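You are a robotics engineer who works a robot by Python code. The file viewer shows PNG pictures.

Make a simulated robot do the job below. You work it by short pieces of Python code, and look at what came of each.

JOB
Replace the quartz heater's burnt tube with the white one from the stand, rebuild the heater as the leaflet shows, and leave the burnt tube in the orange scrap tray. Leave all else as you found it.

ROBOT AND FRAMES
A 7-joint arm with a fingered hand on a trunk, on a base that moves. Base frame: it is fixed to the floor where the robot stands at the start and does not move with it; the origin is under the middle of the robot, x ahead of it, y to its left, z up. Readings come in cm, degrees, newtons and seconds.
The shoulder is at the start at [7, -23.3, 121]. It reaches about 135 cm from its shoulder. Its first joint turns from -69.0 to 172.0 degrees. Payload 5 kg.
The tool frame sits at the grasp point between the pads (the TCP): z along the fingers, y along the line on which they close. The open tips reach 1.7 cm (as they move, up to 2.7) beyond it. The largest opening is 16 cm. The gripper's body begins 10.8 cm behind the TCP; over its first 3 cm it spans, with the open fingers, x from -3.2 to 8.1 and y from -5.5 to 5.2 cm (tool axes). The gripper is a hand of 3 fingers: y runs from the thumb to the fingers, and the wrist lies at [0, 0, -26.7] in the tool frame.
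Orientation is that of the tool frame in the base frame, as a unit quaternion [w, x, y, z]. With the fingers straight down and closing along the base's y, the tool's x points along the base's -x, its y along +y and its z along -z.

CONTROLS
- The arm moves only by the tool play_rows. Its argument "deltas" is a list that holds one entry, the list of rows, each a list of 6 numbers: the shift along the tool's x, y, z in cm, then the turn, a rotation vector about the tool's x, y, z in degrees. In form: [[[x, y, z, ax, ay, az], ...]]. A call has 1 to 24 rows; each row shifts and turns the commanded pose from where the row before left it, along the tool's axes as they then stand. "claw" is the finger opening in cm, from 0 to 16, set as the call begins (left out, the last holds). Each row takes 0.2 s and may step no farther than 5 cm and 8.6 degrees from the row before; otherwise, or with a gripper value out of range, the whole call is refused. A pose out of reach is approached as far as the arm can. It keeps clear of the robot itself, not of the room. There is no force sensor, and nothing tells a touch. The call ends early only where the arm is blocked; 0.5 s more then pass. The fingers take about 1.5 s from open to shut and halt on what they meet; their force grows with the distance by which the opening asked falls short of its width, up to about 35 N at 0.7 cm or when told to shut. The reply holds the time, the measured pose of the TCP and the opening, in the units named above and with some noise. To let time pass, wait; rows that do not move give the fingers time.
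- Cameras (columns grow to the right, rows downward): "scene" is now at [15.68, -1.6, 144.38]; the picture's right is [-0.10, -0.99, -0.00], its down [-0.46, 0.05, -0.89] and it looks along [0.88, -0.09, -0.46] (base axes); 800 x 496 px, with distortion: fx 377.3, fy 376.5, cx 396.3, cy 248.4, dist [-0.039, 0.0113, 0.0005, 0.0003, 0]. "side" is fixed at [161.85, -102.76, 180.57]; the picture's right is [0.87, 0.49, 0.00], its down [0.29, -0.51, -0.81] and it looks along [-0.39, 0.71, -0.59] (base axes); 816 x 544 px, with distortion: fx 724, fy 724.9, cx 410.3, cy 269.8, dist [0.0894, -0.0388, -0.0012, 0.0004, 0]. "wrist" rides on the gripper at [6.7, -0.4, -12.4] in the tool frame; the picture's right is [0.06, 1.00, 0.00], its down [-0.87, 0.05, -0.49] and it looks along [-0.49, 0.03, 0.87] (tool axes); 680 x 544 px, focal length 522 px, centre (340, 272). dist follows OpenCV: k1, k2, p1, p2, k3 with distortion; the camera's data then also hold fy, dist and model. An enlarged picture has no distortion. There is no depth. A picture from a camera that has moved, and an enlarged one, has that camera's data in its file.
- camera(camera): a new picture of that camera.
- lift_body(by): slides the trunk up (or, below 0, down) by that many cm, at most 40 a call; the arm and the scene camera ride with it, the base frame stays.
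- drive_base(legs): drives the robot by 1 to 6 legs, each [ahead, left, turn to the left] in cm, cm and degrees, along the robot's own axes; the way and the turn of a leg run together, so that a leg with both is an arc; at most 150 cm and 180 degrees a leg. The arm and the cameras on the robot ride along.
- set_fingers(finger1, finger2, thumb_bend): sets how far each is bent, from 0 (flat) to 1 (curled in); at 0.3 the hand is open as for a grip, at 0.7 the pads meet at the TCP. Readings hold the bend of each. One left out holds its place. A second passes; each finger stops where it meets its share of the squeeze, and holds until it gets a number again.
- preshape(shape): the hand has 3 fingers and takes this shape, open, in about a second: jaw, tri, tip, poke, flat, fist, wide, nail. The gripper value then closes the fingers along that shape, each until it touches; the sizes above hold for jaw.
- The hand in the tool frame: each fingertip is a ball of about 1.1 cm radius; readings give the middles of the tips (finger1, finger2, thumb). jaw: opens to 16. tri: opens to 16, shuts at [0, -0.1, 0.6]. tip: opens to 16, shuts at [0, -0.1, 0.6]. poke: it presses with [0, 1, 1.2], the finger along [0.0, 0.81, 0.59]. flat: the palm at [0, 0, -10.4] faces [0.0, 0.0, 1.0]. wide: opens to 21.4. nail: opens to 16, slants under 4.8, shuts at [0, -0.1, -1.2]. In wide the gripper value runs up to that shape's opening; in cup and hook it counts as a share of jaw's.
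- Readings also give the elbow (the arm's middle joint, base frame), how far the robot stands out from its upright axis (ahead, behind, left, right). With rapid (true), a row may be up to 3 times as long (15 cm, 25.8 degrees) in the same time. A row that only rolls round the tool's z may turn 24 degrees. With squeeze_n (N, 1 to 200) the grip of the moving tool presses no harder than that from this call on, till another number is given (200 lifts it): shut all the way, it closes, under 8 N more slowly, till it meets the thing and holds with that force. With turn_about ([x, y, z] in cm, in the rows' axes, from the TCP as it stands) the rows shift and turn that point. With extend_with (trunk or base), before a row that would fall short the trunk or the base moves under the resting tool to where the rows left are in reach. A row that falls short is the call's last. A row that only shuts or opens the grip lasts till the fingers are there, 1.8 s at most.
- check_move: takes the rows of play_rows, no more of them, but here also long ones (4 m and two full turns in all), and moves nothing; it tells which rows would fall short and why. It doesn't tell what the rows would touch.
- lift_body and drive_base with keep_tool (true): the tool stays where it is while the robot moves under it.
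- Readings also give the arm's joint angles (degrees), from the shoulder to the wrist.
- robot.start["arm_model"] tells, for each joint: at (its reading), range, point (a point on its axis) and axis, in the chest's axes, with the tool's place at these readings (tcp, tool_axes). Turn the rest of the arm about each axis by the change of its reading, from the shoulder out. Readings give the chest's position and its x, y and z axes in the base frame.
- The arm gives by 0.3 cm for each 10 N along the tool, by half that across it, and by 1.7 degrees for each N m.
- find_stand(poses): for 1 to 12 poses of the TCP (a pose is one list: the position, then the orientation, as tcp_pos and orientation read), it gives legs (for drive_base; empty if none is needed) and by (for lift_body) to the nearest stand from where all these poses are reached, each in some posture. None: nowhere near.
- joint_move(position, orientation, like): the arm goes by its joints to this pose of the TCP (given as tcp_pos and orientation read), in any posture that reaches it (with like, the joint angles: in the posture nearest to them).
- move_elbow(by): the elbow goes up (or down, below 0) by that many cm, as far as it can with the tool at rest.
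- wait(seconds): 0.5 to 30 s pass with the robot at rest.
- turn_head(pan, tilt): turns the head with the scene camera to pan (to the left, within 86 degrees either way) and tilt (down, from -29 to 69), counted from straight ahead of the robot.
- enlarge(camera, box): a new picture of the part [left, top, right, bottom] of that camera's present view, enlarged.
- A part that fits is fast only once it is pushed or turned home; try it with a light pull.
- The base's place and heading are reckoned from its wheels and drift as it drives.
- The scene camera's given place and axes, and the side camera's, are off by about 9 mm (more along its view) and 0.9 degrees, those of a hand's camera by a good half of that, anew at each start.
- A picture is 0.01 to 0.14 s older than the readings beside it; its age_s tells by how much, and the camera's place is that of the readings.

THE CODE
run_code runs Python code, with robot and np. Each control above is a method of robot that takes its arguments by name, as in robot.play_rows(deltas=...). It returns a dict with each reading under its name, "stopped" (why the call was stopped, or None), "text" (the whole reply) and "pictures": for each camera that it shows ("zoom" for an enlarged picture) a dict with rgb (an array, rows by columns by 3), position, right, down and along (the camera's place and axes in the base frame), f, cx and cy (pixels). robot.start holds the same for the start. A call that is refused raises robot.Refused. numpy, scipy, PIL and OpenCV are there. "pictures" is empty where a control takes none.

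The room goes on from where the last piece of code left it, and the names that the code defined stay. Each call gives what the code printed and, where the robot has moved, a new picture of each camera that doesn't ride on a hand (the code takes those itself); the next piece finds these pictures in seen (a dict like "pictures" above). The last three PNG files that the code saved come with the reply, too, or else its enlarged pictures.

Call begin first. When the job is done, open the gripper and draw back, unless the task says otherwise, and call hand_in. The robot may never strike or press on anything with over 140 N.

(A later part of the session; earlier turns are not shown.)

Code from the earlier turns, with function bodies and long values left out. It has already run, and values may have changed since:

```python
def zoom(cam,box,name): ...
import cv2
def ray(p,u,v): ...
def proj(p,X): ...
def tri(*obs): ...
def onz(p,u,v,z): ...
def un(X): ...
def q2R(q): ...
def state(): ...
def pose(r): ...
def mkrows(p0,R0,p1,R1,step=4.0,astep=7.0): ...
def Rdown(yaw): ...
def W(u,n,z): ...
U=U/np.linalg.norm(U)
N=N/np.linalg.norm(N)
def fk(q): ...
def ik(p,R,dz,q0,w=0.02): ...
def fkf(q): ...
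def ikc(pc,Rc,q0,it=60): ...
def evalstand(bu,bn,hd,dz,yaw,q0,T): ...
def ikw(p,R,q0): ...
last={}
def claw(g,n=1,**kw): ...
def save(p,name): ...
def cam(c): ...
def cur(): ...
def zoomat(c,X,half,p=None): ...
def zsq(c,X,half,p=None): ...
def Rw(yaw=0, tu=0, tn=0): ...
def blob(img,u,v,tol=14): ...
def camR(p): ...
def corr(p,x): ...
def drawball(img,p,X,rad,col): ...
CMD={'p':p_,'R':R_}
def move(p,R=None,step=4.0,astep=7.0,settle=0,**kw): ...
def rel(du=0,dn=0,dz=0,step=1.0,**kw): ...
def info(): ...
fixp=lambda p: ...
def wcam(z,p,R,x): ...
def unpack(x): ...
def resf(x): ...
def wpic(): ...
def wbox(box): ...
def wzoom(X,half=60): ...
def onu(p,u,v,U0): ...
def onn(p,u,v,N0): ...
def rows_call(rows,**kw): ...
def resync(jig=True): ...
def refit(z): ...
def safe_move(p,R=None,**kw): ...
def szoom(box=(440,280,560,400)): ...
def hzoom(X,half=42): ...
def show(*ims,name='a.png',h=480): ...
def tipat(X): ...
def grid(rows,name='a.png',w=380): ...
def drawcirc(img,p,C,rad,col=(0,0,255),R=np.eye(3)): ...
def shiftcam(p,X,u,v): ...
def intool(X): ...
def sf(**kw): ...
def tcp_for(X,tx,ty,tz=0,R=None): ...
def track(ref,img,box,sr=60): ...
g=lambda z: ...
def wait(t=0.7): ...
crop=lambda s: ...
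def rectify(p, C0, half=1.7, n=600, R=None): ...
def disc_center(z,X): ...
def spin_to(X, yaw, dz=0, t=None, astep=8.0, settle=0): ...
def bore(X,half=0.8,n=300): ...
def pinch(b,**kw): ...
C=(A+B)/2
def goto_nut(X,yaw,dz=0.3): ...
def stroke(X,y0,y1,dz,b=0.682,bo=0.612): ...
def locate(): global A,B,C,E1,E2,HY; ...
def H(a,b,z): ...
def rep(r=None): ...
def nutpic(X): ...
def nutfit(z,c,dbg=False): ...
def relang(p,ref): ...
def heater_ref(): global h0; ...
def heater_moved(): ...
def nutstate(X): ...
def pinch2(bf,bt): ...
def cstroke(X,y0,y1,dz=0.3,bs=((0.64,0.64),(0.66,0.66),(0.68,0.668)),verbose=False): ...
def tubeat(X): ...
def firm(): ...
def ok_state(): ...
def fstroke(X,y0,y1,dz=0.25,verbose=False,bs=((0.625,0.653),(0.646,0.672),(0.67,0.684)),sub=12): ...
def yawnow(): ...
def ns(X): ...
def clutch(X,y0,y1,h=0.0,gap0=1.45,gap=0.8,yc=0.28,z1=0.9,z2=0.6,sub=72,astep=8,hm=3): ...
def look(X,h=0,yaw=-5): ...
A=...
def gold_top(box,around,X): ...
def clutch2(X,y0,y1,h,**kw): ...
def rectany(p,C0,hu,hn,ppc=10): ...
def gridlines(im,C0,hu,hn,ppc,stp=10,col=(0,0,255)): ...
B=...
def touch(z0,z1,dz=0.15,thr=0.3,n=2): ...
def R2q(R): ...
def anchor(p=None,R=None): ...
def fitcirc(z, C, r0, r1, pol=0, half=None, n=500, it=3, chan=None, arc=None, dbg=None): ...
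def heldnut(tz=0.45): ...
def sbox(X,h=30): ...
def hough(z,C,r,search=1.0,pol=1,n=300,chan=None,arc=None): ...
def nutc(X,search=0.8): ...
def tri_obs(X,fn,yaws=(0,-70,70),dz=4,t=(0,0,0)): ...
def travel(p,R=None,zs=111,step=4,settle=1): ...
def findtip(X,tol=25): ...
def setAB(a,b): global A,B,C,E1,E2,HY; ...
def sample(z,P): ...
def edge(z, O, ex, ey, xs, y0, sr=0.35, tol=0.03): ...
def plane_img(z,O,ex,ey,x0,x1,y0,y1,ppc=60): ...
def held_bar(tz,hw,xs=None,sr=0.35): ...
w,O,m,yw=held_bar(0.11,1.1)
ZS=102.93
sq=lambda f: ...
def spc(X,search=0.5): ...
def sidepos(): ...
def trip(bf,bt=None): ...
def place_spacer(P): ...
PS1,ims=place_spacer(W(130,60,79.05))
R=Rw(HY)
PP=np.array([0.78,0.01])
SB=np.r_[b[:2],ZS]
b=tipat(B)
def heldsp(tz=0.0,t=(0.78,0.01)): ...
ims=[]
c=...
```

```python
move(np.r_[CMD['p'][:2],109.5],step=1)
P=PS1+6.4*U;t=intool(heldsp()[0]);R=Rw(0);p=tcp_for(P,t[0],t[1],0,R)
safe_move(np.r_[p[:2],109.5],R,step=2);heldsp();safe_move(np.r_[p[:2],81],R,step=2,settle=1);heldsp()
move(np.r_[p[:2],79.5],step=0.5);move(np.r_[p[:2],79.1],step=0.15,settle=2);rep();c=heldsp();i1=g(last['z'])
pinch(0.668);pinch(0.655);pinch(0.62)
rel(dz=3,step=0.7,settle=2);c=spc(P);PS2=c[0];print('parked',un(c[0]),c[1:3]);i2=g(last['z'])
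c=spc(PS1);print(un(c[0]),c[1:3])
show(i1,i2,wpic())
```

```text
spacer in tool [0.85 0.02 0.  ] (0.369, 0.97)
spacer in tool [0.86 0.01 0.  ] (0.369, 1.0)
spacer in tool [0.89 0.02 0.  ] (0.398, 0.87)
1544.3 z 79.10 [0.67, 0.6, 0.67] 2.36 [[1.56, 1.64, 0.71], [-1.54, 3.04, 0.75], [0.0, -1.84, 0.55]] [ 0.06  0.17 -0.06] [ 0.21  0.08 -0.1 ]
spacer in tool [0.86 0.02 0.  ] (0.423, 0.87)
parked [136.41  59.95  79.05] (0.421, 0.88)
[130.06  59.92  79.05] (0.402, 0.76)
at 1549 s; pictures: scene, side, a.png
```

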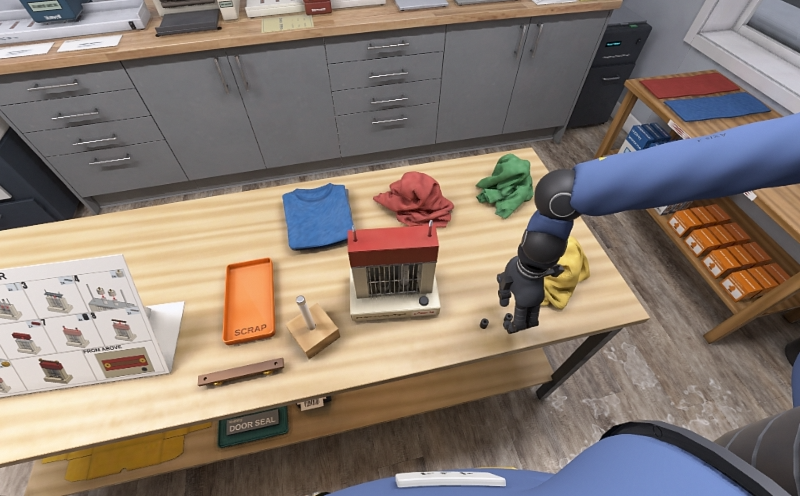

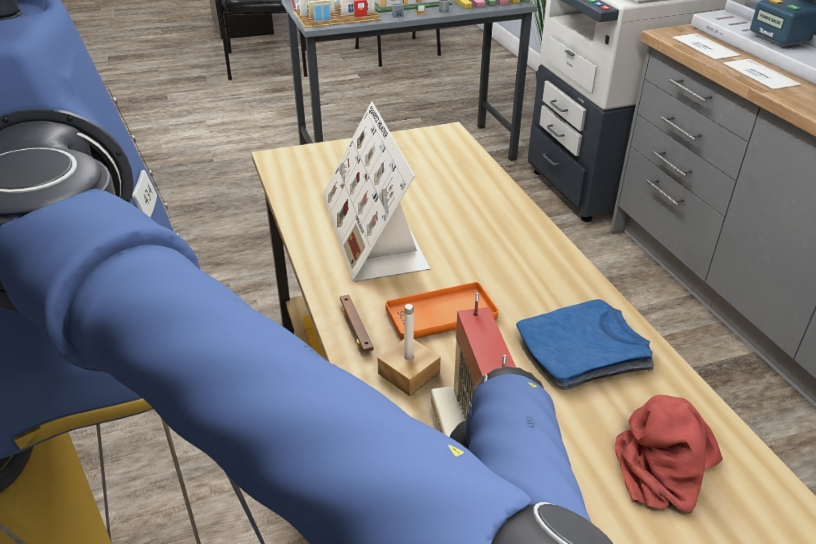

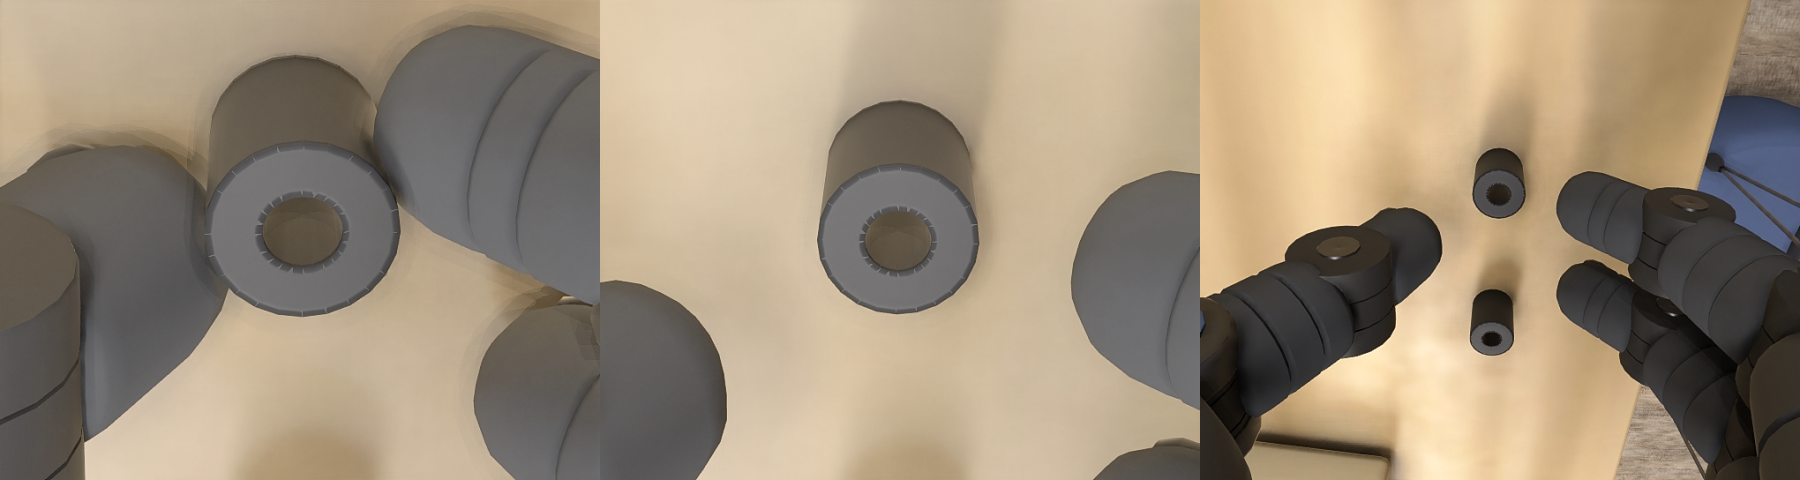

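```python
R=Rw(HY);travel(H(4.3,0,111),R);claw(8,4);anchor()
def locate(z=110):
    move(H(4.3,0,z),Rw(HY),settle=3);setAB(tipat(A),tipat(B))
locate()
ZC=100.68;R=Rw(HY);move(H(0,0,104),R,step=2,settle=2)
tz=104-ZC;w,O,m,yw=held_bar(tz,2.9,np.r_[np.arange(-7,-5,0.2),np.arange(2.6,6,0.2)]);print(intool(tipat(A)))
move(H(0,-m/2,99.8),step=1,settle=2);heater_ref();tzC=99.8-ZC
xsC=np.r_[np.arange(-7,-5,0.2),np.arange(3,6,0.15)]
held_bar(tzC,2.9,xsC)
for gp in (6.3,5.95,5.62,5.3):
    claw(gp,3);rep()
held_bar(tzC,2.9,xsC)
rel(dz=0.6,step=0.15,settle=2);rep();w,O,_,_=held_bar(tzC,2.9,xsC);print(heater_moved())
show(plane_img(w,O,CMD['R'][:,0],-CMD['R'][:,1],-10.5,8,-4.5,4.5,50),g(szoom((430,290,580,440))),g(hzoom(H(0,0,96),55)))
```

```text
anchor [-0.08 -0.15 -0.03] [-0.04 -0.25  0.18] [112.9, 37.1, -113.9, 124.9, -72.2, 9.2, 2.4]
A [102.53  74.4  105.46] B [118.02  72.11 105.46] yaw -8.4 len 15.65
edges (2.91, -0.07, 0.85) (-2.927, 0.07, 1.0) mid -0.008 yaw 0.00 width 5.837
Traceback (most recent call last):
  File "code133", line 6, in <module>
    tz=104-ZC;w,O,m,yw=held_bar(tz,2.9,np.r_[np.arange(-7,-5,0.2),np.arange(2.6,6,0.2)]);print(intool(tipat(A)))
                                                                                               ~~~~~~^^^^^^^^^^
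  File "code45", line 3, in intool
    def intool(X): return CMD['R'].T@(X-CMD['p'])
                                      ~^~~~~~~~~
TypeError: unsupported operand type(s) for -: 'NoneType' and 'float'
at 1560 s; pictures: scene, side, 2310_zoom.png, 2311_zoom.png, 2314_zoom.png
```

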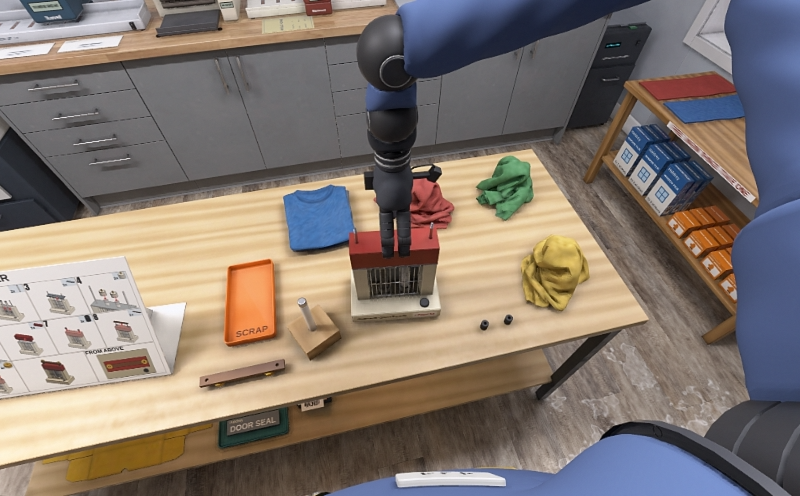

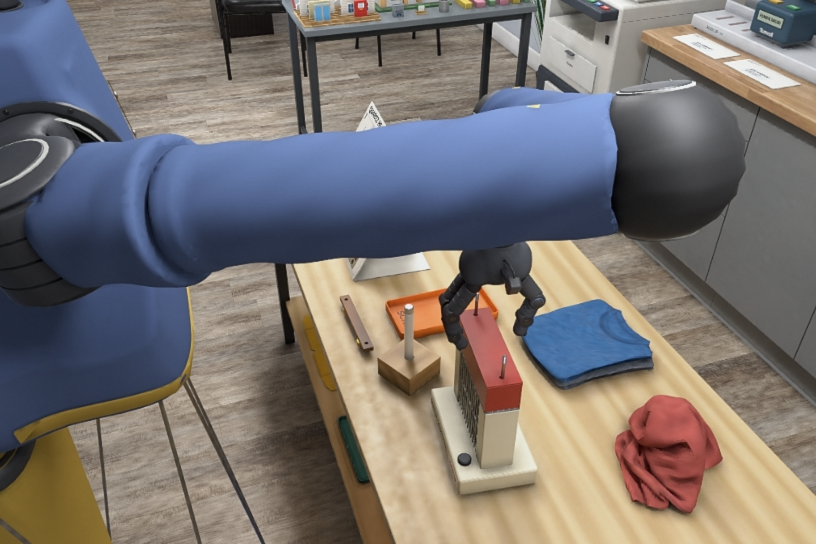

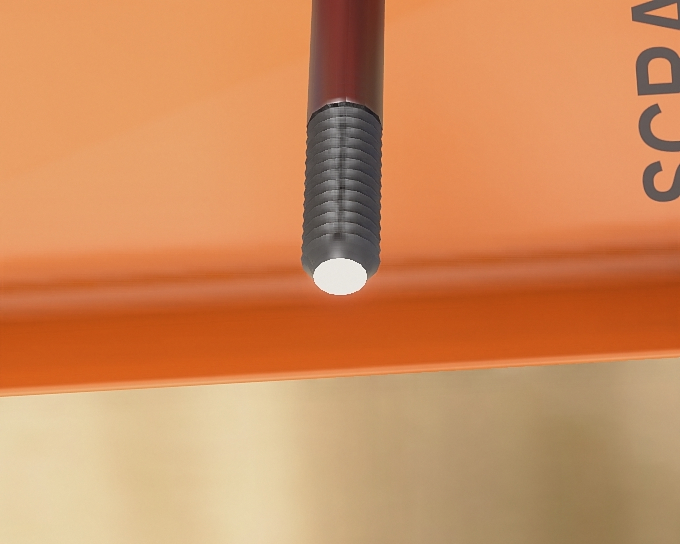

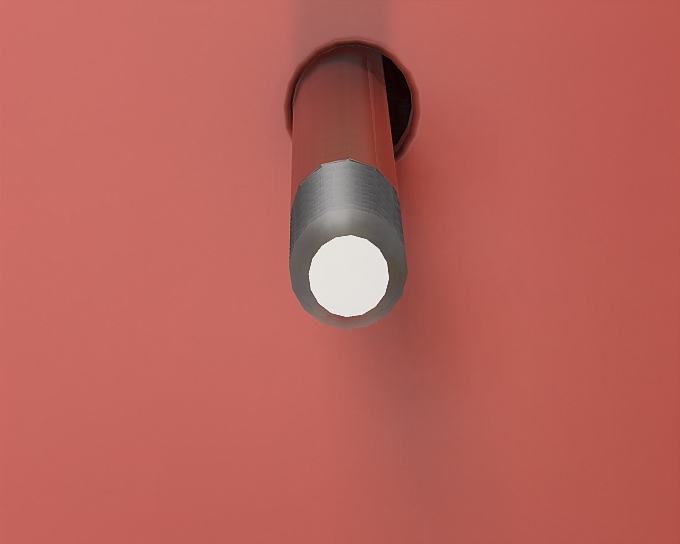

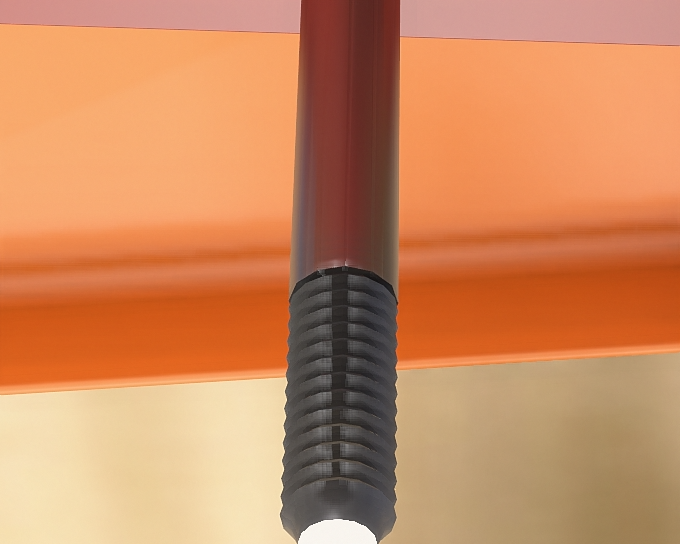

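```python
move(H(0,0,100.2),step=1,settle=2);heater_ref();tzC=100.2-ZC
xsC=np.r_[np.arange(-7,-5,0.2),np.arange(3,6,0.15)]
held_bar(tzC,2.9,xsC)
for gp in (6.3,5.95,5.62,5.3):
    claw(gp,3);rep()
held_bar(tzC,2.9,xsC)
rel(dz=0.6,step=0.15,settle=2);rep();w,O,_,_=held_bar(tzC,2.9,xsC);print(heater_moved())
show(plane_img(w,O,CMD['R'][:,0],-CMD['R'][:,1],-10.5,8,-4.5,4.5,50),g(szoom((430,290,580,440))),g(hzoom(H(0,0,96),55)))
```

```text
edges (2.898, 0.07, 0.97) (-2.941, 0.02, 0.87) mid -0.021 yaw 0.05 width 5.839
1563.4 z 100.20 [0.54, 0.54, 0.54] 6.33 [[1.51, 4.17, 0.64], [-1.58, 4.18, 0.73], [-0.03, -4.41, 0.58]] [-0.11  0.01 -0.01] [-0.22 -0.07 -0.07]
1564.3 z 100.20 [0.55, 0.55, 0.55] 5.95 [[1.48, 4.04, 0.76], [-1.45, 4.1, 0.74], [-0.07, -4.17, 0.52]] [-0.12 -0.   -0.01] [-0.22 -0.07 -0.07]
1565.1 z 100.20 [0.56, 0.56, 0.56] 5.7 [[1.48, 3.94, 0.71], [-1.53, 3.93, 0.66], [-0.04, -4.07, 0.58]] [-0.12 -0.02 -0.01] [-0.22 -0.07 -0.07]
1566.4 z 100.20 [0.57, 0.56, 0.56] 5.43 [[1.48, 3.8, 0.61], [-1.52, 3.85, 0.69], [0.0, -3.81, 0.53]] [-0.12 -0.   -0.03] [-0.22 -0.07 -0.07]
edges (2.876, -0.02, 0.87) (-2.946, -0.23, 0.97) mid -0.035 yaw -0.12 width 5.822
1568.1 z 100.80 [0.56, 0.56, 0.57] 5.3 [[1.45, 3.65, 0.74], [-1.42, 3.81, 0.66], [0.0, -3.81, 0.53]] [ 0.01 -0.05 -0.07] [-0.22 -0.07 -0.07]
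edges (2.865, 0.09, 1.0) (-2.933, -0.25, 1.0) mid -0.034 yaw -0.08 width 5.798
0
at 1568 s; pictures: scene, side, a.png
```

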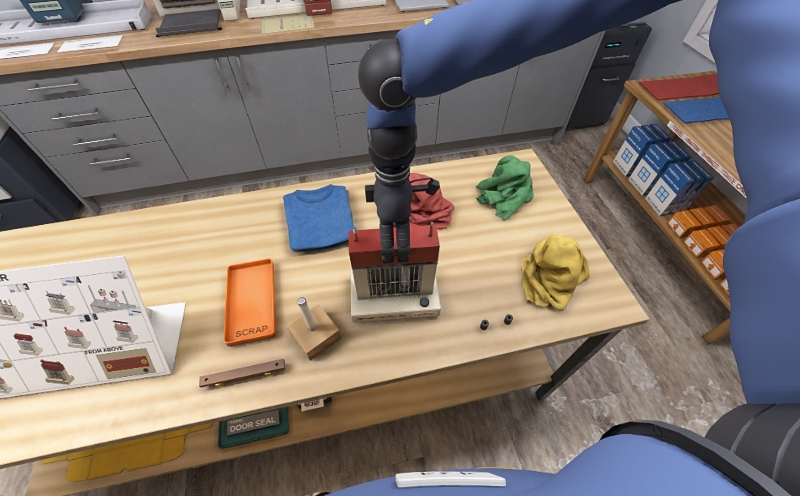

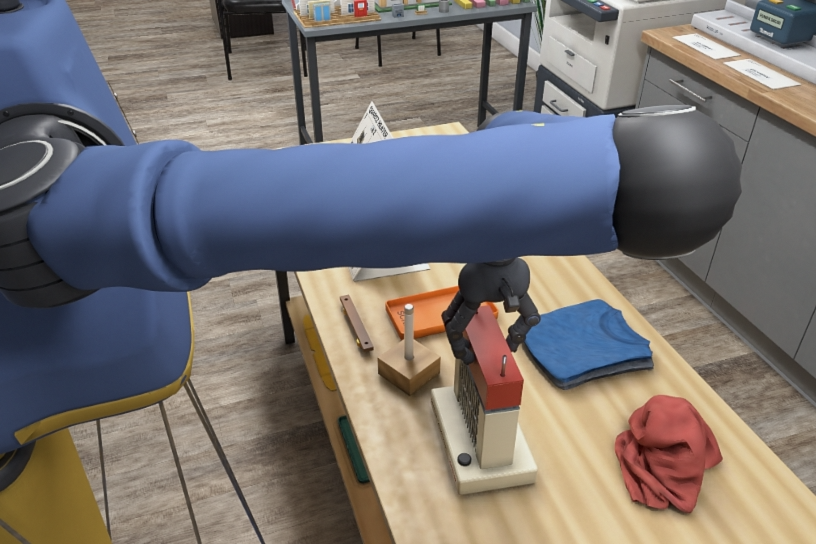

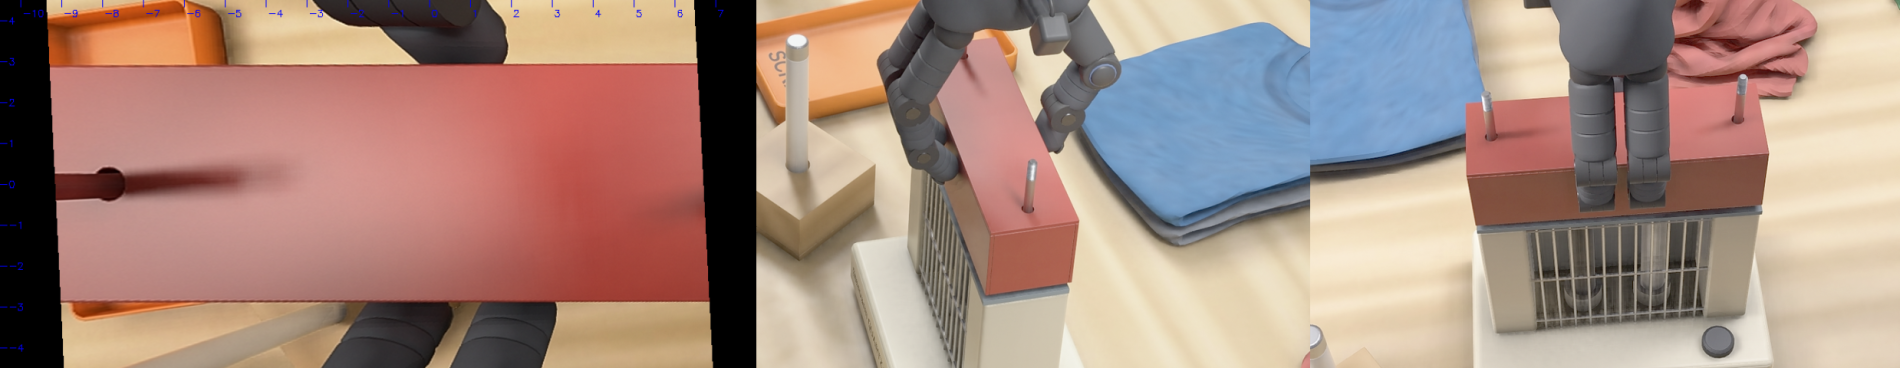

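```python
def holeA(tz,x=-7.83,r=0.41,search=0.5):
    X=CMD['p']+CMD['R']@np.array([x,0,tz]);z=wzoom(X,40);last['z']=z;c=hough(z,X,r,search,1,chan=sq)
    c=fitcirc(z,c,r-0.12,r+0.12,pol=1,half=1.0,chan=sq);print('hole in tool',intool(c[0]),c[1:3]);return c
rel(dz=3.4,step=0.4,settle=1);held_bar(tzC,2.9,xsC);print(heater_moved())
rel(dz=2,step=0.4,settle=1);held_bar(tzC,2.9,xsC);c=holeA(tzC);print(heater_moved())
rel(dz=6.5,step=0.6,settle=1);held_bar(tzC,2.9,xsC);c=holeA(tzC);rep()
show(c[3],g(szoom((430,250,580,430))),g(hzoom(H(0,0,99),60)))
```

```text
edges (2.894, -0.03, 0.9) (-2.94, -0.3, 1.0) mid -0.023 yaw -0.16 width 5.834
0
edges (2.875, -0.04, 1.0) (-2.919, -0.34, 1.0) mid -0.022 yaw -0.19 width 5.794
hole in tool [-7.81  0.01 -0.48] (0.415, 1.0)
0
edges (2.884, -0.05, 0.87) (-2.937, -0.21, 1.0) mid -0.026 yaw -0.13 width 5.821
hole in tool [-7.86  0.01 -0.48] (0.417, 1.0)
1575.1 z 112.70 [0.57, 0.56, 0.56] 5.39 [[1.56, 3.69, 0.64], [-1.46, 3.85, 0.57], [0.0, -3.81, 0.53]] [ 0.08 -0.17 -0.08] [-0.22 -0.07 -0.07]
at 1575 s; pictures: scene, side, a.png
```

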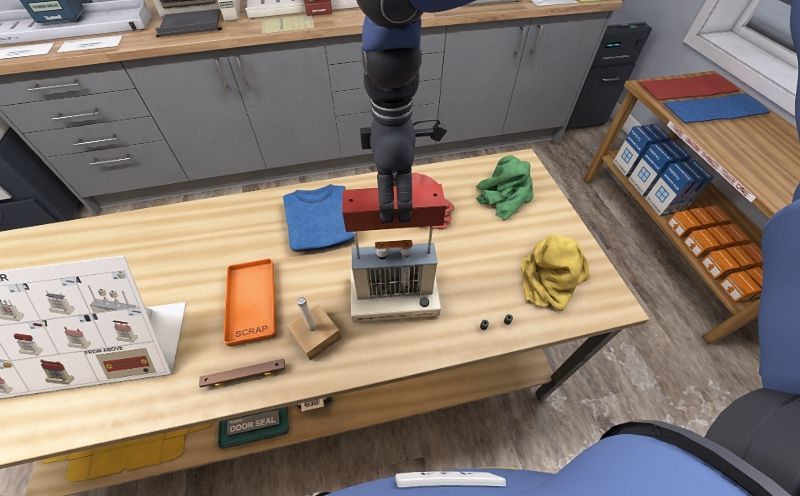

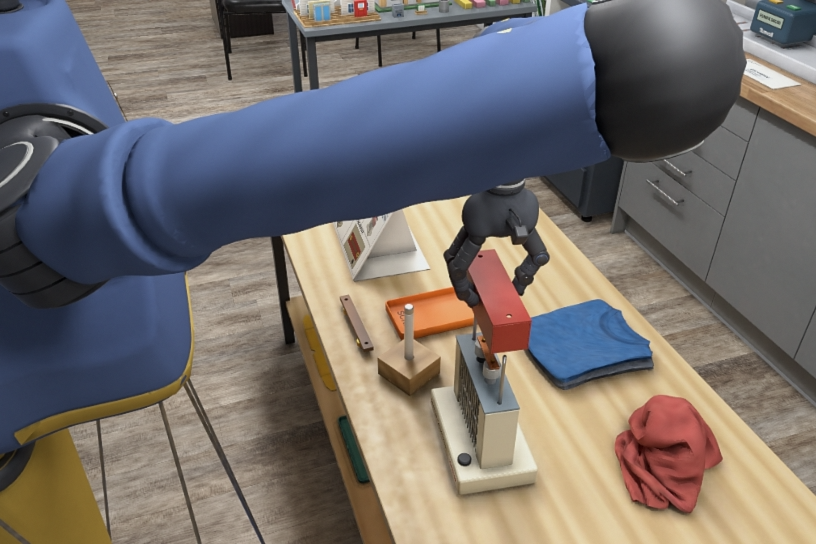

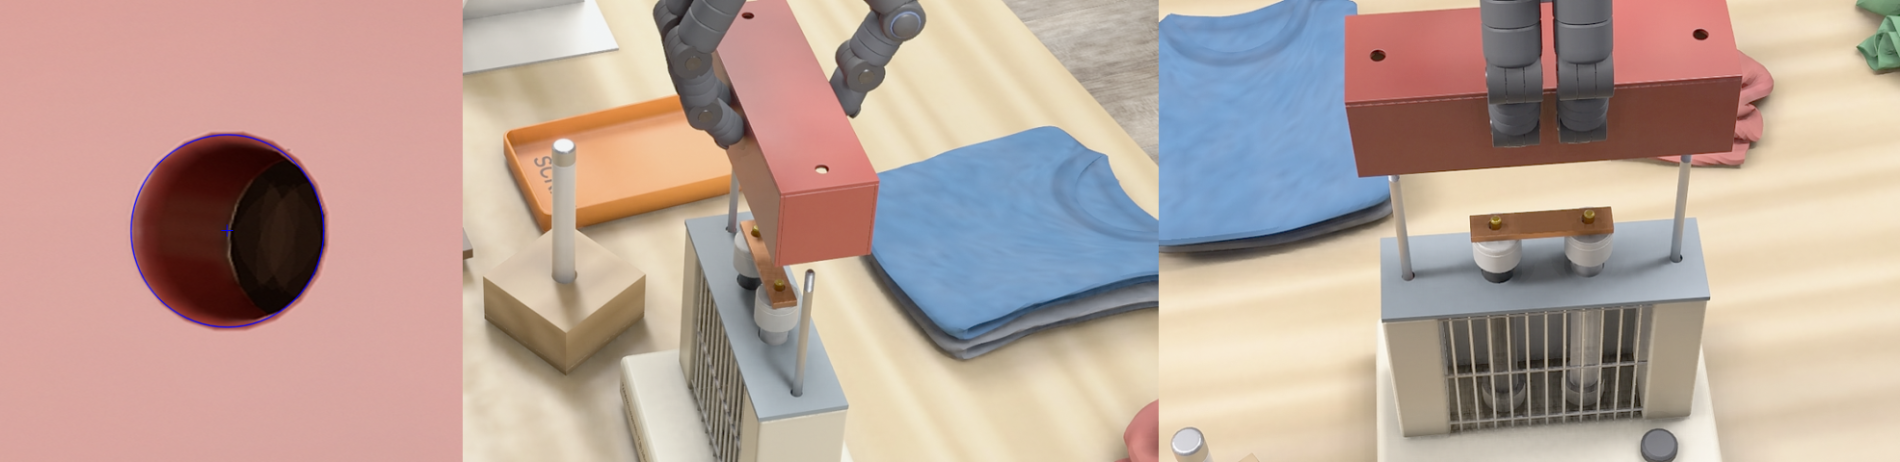

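```python
rel(dz=1.5)
PC=W(134,80.5,82.3);R=Rw(0)
safe_move(np.r_[PC[:2],CMD['p'][2]],R,step=2.5);safe_move(np.r_[PC[:2],84],R,step=2.5,settle=1);held_bar(tzC,2.9,xsC);holeA(tzC);w1=wpic()
move(np.r_[PC[:2],82.4],step=0.5);move(np.r_[PC[:2],81.85],step=0.15,settle=2);rep()
claw(5.7,2);claw(6.3,2);claw(7.5,2);COV_POSE=(CMD['p'].copy(),CMD['R'].copy());held_bar(81.85-82.3,2.9,xsC);holeA(81.85-82.3)
rel(dz=5,step=1.5,settle=1)
show(w1,wpic(),hzoom(PC,60))
```

```text
edges (2.851, 0.22, 1.0) (-2.937, -0.16, 1.0) mid -0.043 yaw 0.03 width 5.788
hole in tool [-7.85 -0.   -0.48] (0.416, 1.0)
1584.2 z 81.85 [0.57, 0.57, 0.56] 5.39 [[1.56, 3.69, 0.64], [-1.41, 3.65, 0.63], [0.0, -3.81, 0.53]] [ 0.06 -0.08  0.1 ] [-0.04  0.11  0.01]
edges (2.808, 0.15, 0.93) (-2.976, -0.13, 1.0) mid -0.084 yaw 0.01 width 5.784
hole in tool [-7.86 -0.05 -0.45] (0.418, 1.0)
at 1588 s; pictures: scene, side, a.png
```

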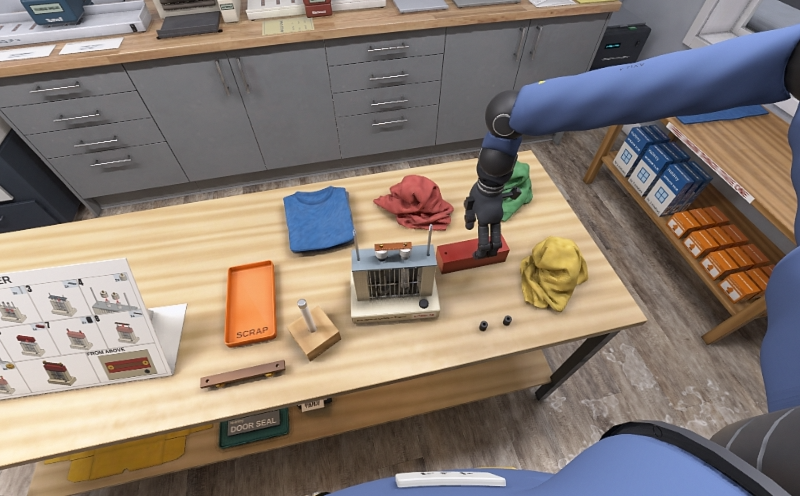

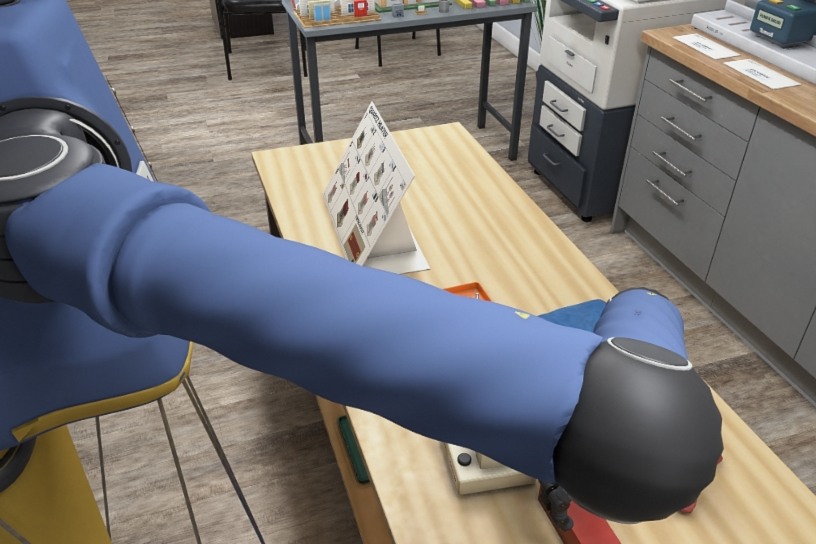

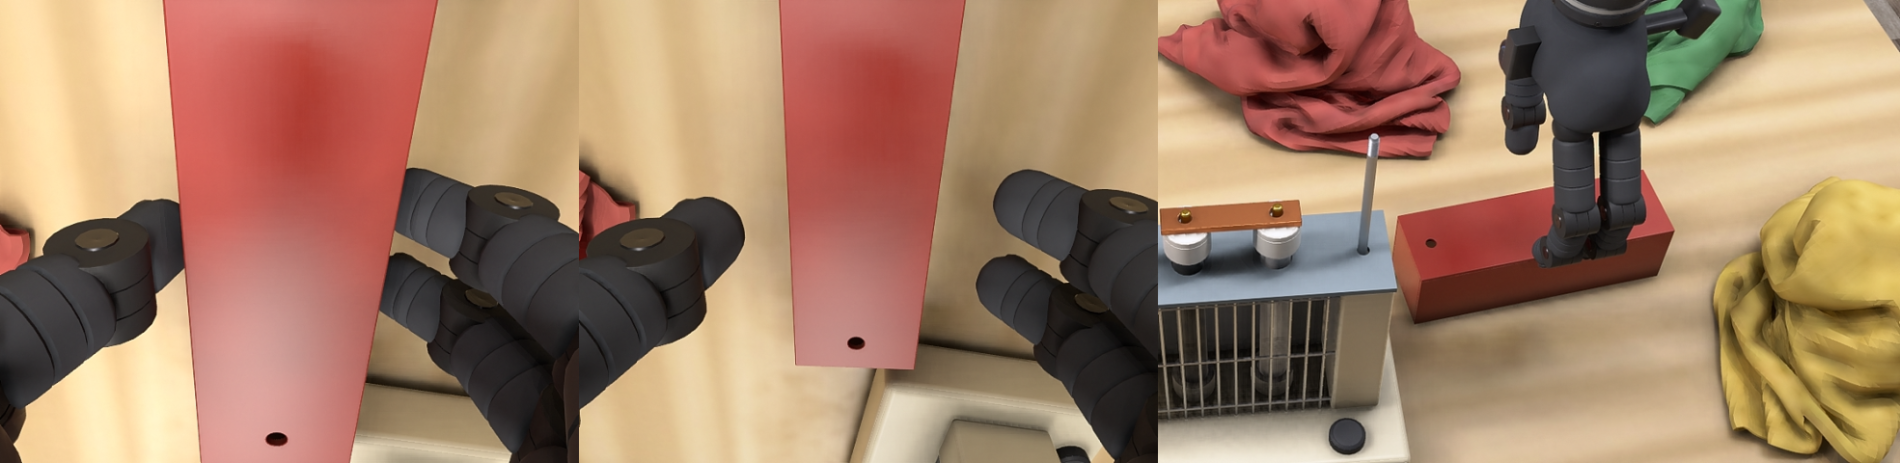

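```python
R=Rw(HY);travel(H(4.3,0,111),R);claw(8,3);anchor();locate()
V={}
for name,a,b,zz,yw in (('x',0,0,108.5,0),('n',0,-1,108.5,80),('f',0,1,108.5,-80)):
    move(H(a,b,zz),Rw(HY+yw),settle=3);V[name]=wzoom(H(0,0,99),110)
move(H(0,0,108.5),Rw(HY),settle=2)
grid([[V['x'],V['n']],[V['f'],cv2.resize(g(sbox(H(0,0,98),36)),(680,544))]],w=850)
```

```text
anchor [-0.05  0.04 -0.01] [ 0.08  0.14 -0.07] [116.1, 36.0, -118.2, 125.2, -68.3, 10.0, 3.5]
A [102.69  74.38 105.46] B [118.08  72.19 105.46] yaw -8.09 len 15.55
at 1610 s; pictures: scene, side, a.png
```

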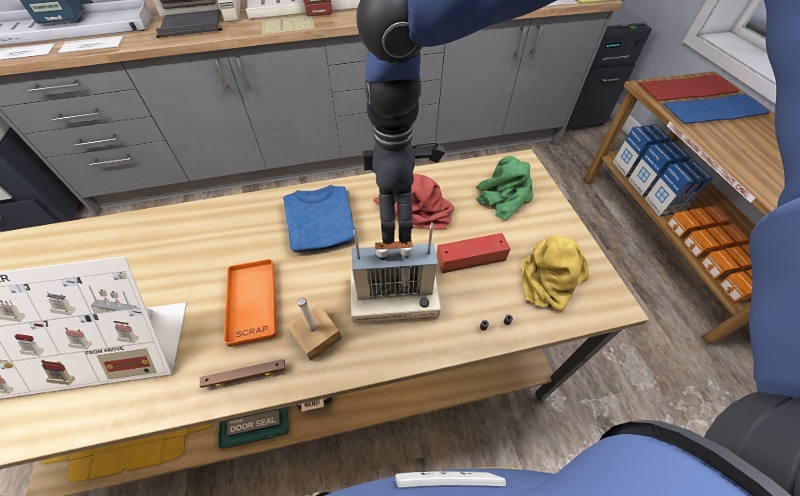

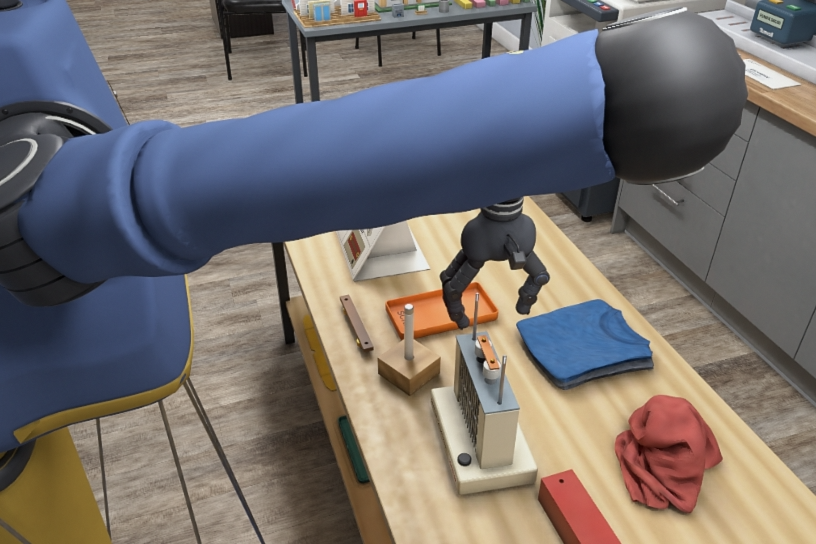

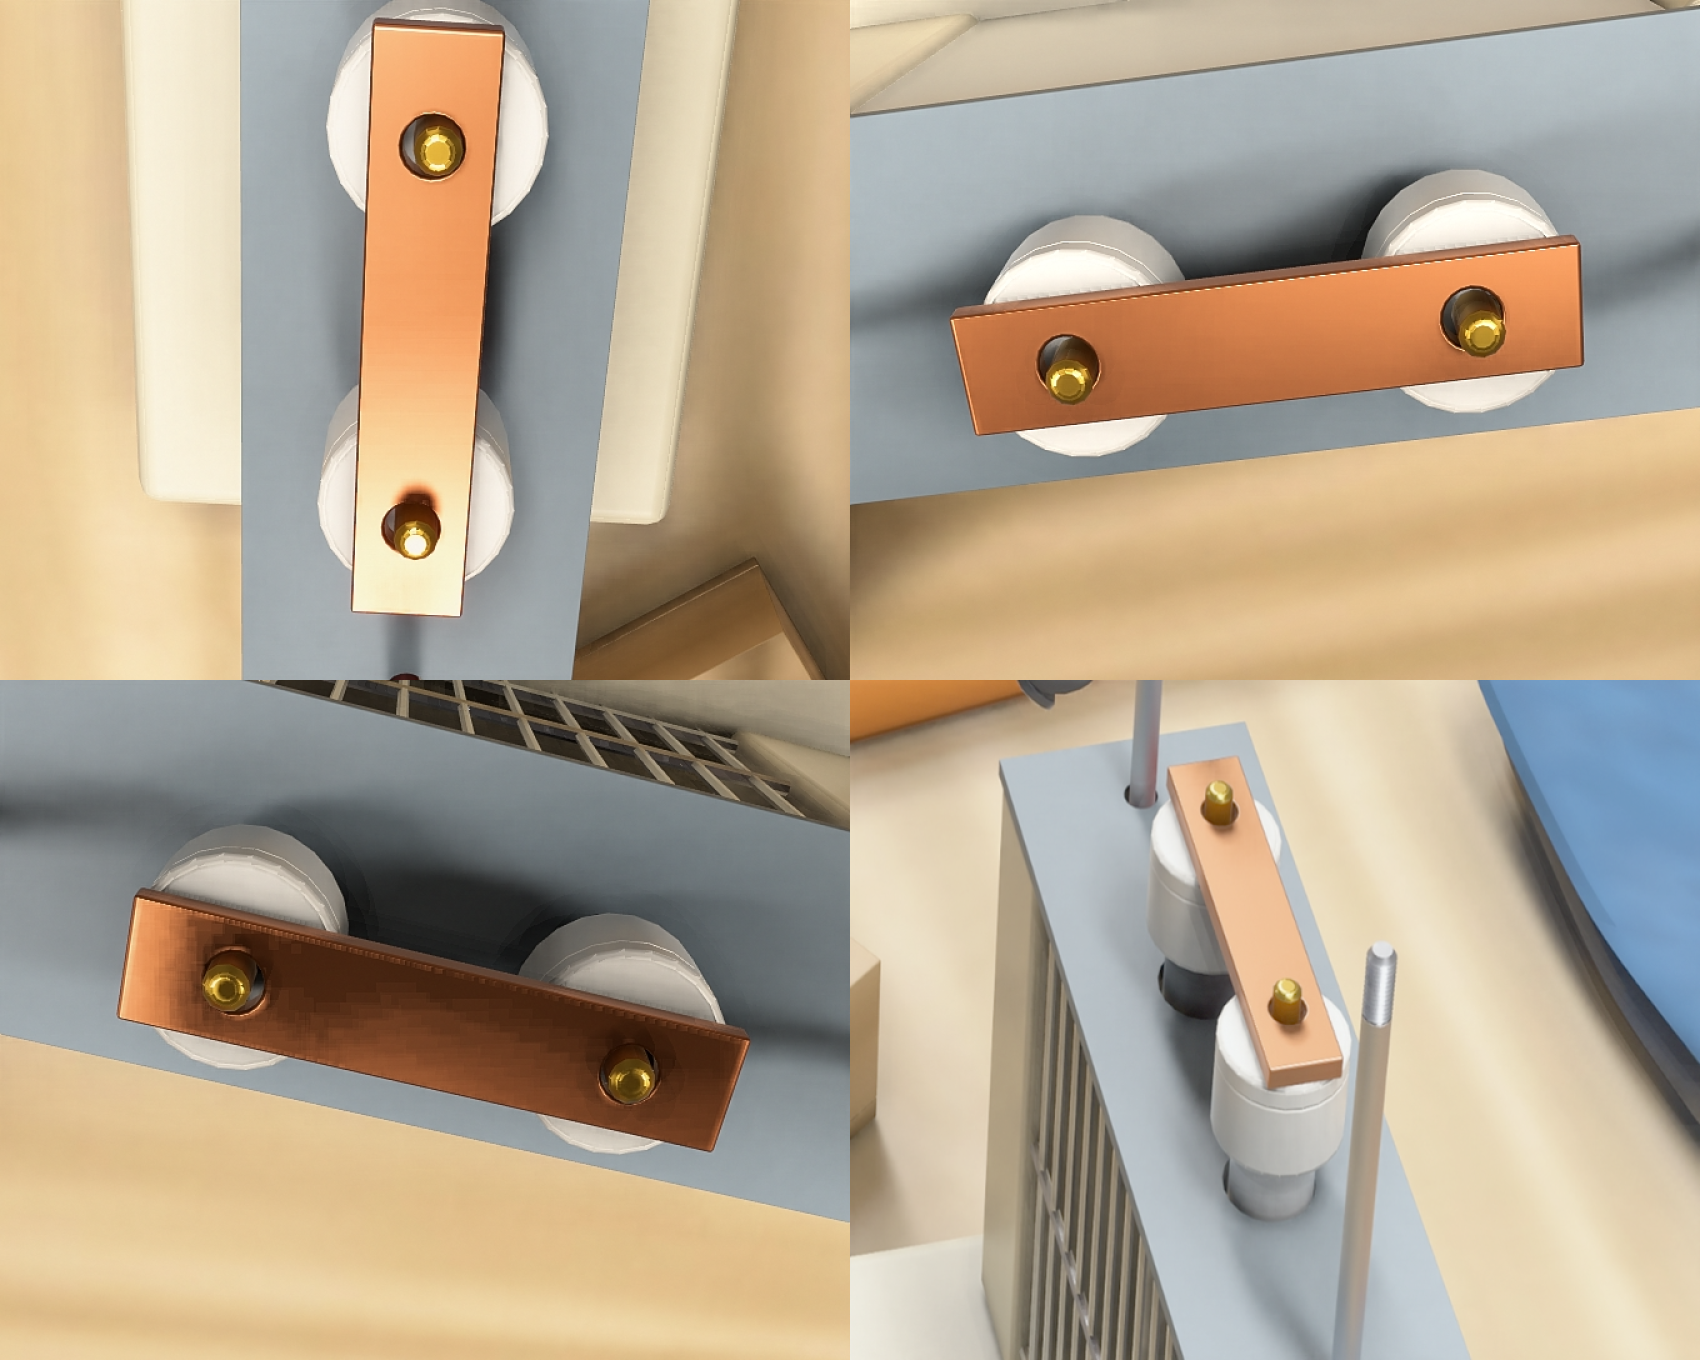

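```python
def hh(X): return np.array([(X-C)@E1,(X-C)@E2,X[2]])
def T3(px,pn,pf):
    o=[(V['x'],px[0]*.8,px[1]*.8),(V['n'],(pn[0]-850)*.8,pn[1]*.8),(V['f'],pf[0]*.8,(pf[1]-680)*.8)]
    P,r=tri(*o);return hh(P),r
for nm,a in dict(pinB=((437,152),(1484,337),(226,990)),pinA=((415,544),(1068,383),(629,1082)),Bp=((374,24),(1581,242),(118,1017)),Bm=((503,28),(1584,366),(136,895)),Ap=((353,611),(951,319),(712,1152)),Am=((462,616),(976,435),(749,1038)),holeB=((433,146),(1473,317),(234,980)),holeA=((411,527),(1068,364),(629,1073))).items(): print(nm,*T3(*a))
ims=[plane_img(V[k],H(0,0,zz),E1,E2,-5,5,-3.2,3.2,80) for k,zz in (('n',99.0),('f',99.0),('x',99.0),('n',96.8))]
grid([ims[:2],ims[2:]],w=800)
```

```text
pinB [ 2.59 -0.03 99.77] [0.04, 0.04, 0.07]
pinA [-2.65  0.   99.74] [0.01, 0.02, 0.03]
Bp [ 3.92  0.81 99.13] [0.02, 0.04, 0.07]
Bm [ 3.92 -0.76 99.11] [0.06, 0.04, 0.08]
Ap [-4.1   0.84 99.15] [0.04, 0.04, 0.07]
Am [-4.12 -0.73 99.1 ] [0.03, 0.02, 0.05]
holeB [ 2.53  0.02 99.09] [0.02, 0.03, 0.05]
holeA [-2.73  0.06 99.1 ] [0.03, 0.03, 0.05]
at 1610 s; pictures: a.png
```

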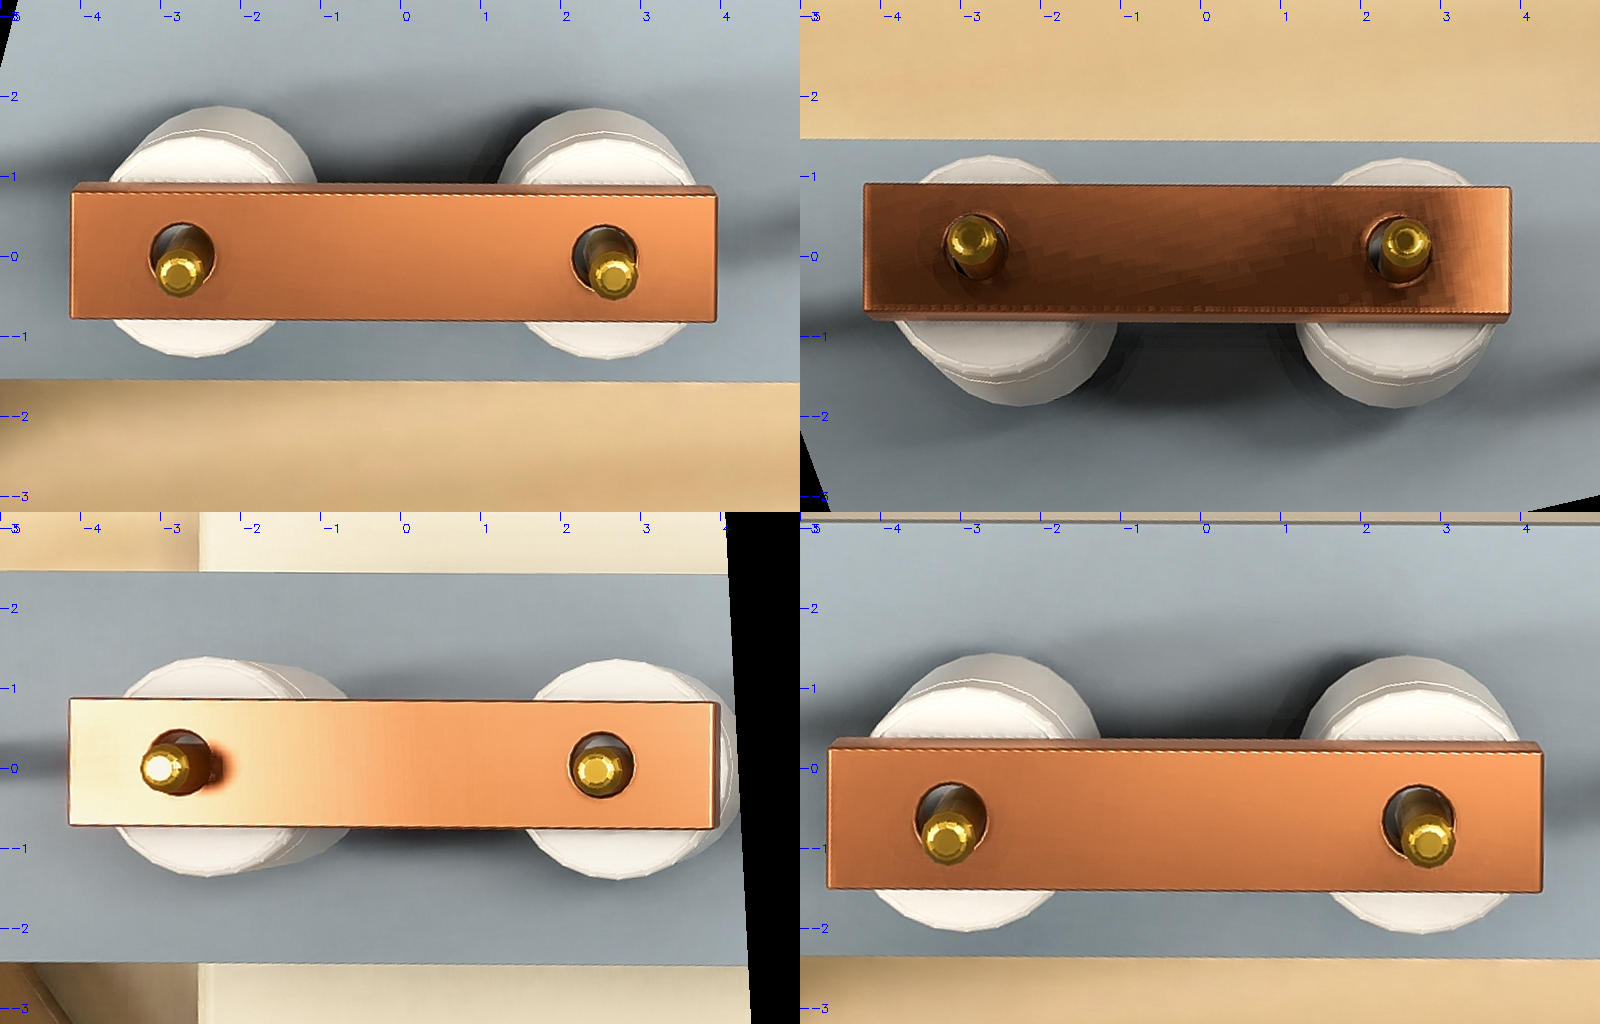

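```python
ZP=99.11;ST=H(-0.10,0.04,ZP);R=Rw(HY-25)
move(tcp_for(ST,*PP,8,R),R,settle=1);sf(finger1=0.63,thumb_bend=0.63,finger2=0.48)
def strip_meas(O,e1,zoom=120,verbose=True):
    # top face of the strip: O = guess of its middle, e1 = guess of its long axis
    e2=np.cross([0,0,1.],e1);z=wzoom(O,zoom*1.6 if CMD['p'][2]-O[2]<3 else zoom*1.3);last['z']=z
    xs=np.r_[np.arange(-3.8,-1.6,0.1),np.arange(1.6,3.8,0.1)]
    a,b=edge(z,O,e1,e2,xs,0.8,0.25),edge(z,O,e1,e2,xs,-0.8,0.25)
    ys=np.arange(-0.6,0.61,0.08);c,d=edge(z,O,e2,e1,ys,4.02,0.3),edge(z,O,e2,e1,ys,-4.02,0.3)
    m=O+e2*(a[0]+b[0])/2+e1*(c[0]+d[0])/2;yw=(a[1]+b[1])/2;e=e1*np.cos(np.radians(yw))+e2*np.sin(np.radians(yw))
    if verbose: print('strip',a,b,c,d,'w %.2f l %.2f'%(a[0]-b[0],c[0]-d[0]),'tool',intool(m),'yaw %.2f'%np.degrees(np.arctan2(e@N,e@U)))
    return m,e,plane_img(z,O,e1,e2,-5,5,-2.5,2.5,80)
move(tcp_for(ST,*PP,2.8,R),step=1.5,settle=2);m,e,i1=strip_meas(ST,E1)
move(tcp_for(ST,*PP,0.47,R),step=0.6,settle=2);m,e,i2=strip_meas(ST,E1);rep()
grid([[i1,i2],[cv2.resize(g(sbox(ST,30)),(800,400)),cv2.resize(g(hzoom(ST,26)),(800,400))]],w=800)
```

```text
{'finger1': 0.63, 'thumb_bend': 0.63, 'finger2': 0.48} 1611.7 [0.63, 0.48, 0.64] [[1.58, 2.56, 0.66], [-1.49, 5.42, 0.56], [0.0, -2.65, 0.52]] err [ 0.04 -0.07 -0.07]
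strip (0.759, -0.28, 1.0) (-0.818, -0.32, 0.98) (4.088, 0.55, 0.75) (-3.941, 1.51, 1.0) w 1.58 l 8.03 tool [0.86 0.01 2.8 ] yaw -8.39
strip (0.75, -0.26, 0.98) (-0.829, -0.33, 1.0) (4.034, 0.6, 0.81) (-4.016, 0.83, 1.0) w 1.58 l 8.05 tool [0.8  0.04 0.47] yaw -8.38
1614.3 z 99.58 [0.63, 0.48, 0.64] 3.79 [[1.58, 2.56, 0.66], [-1.49, 5.42, 0.56], [0.0, -2.65, 0.52]] [-0.06  0.04 -0.01] [ 0.12 -0.11  0.15]
at 1614 s; pictures: scene, side, a.png
```

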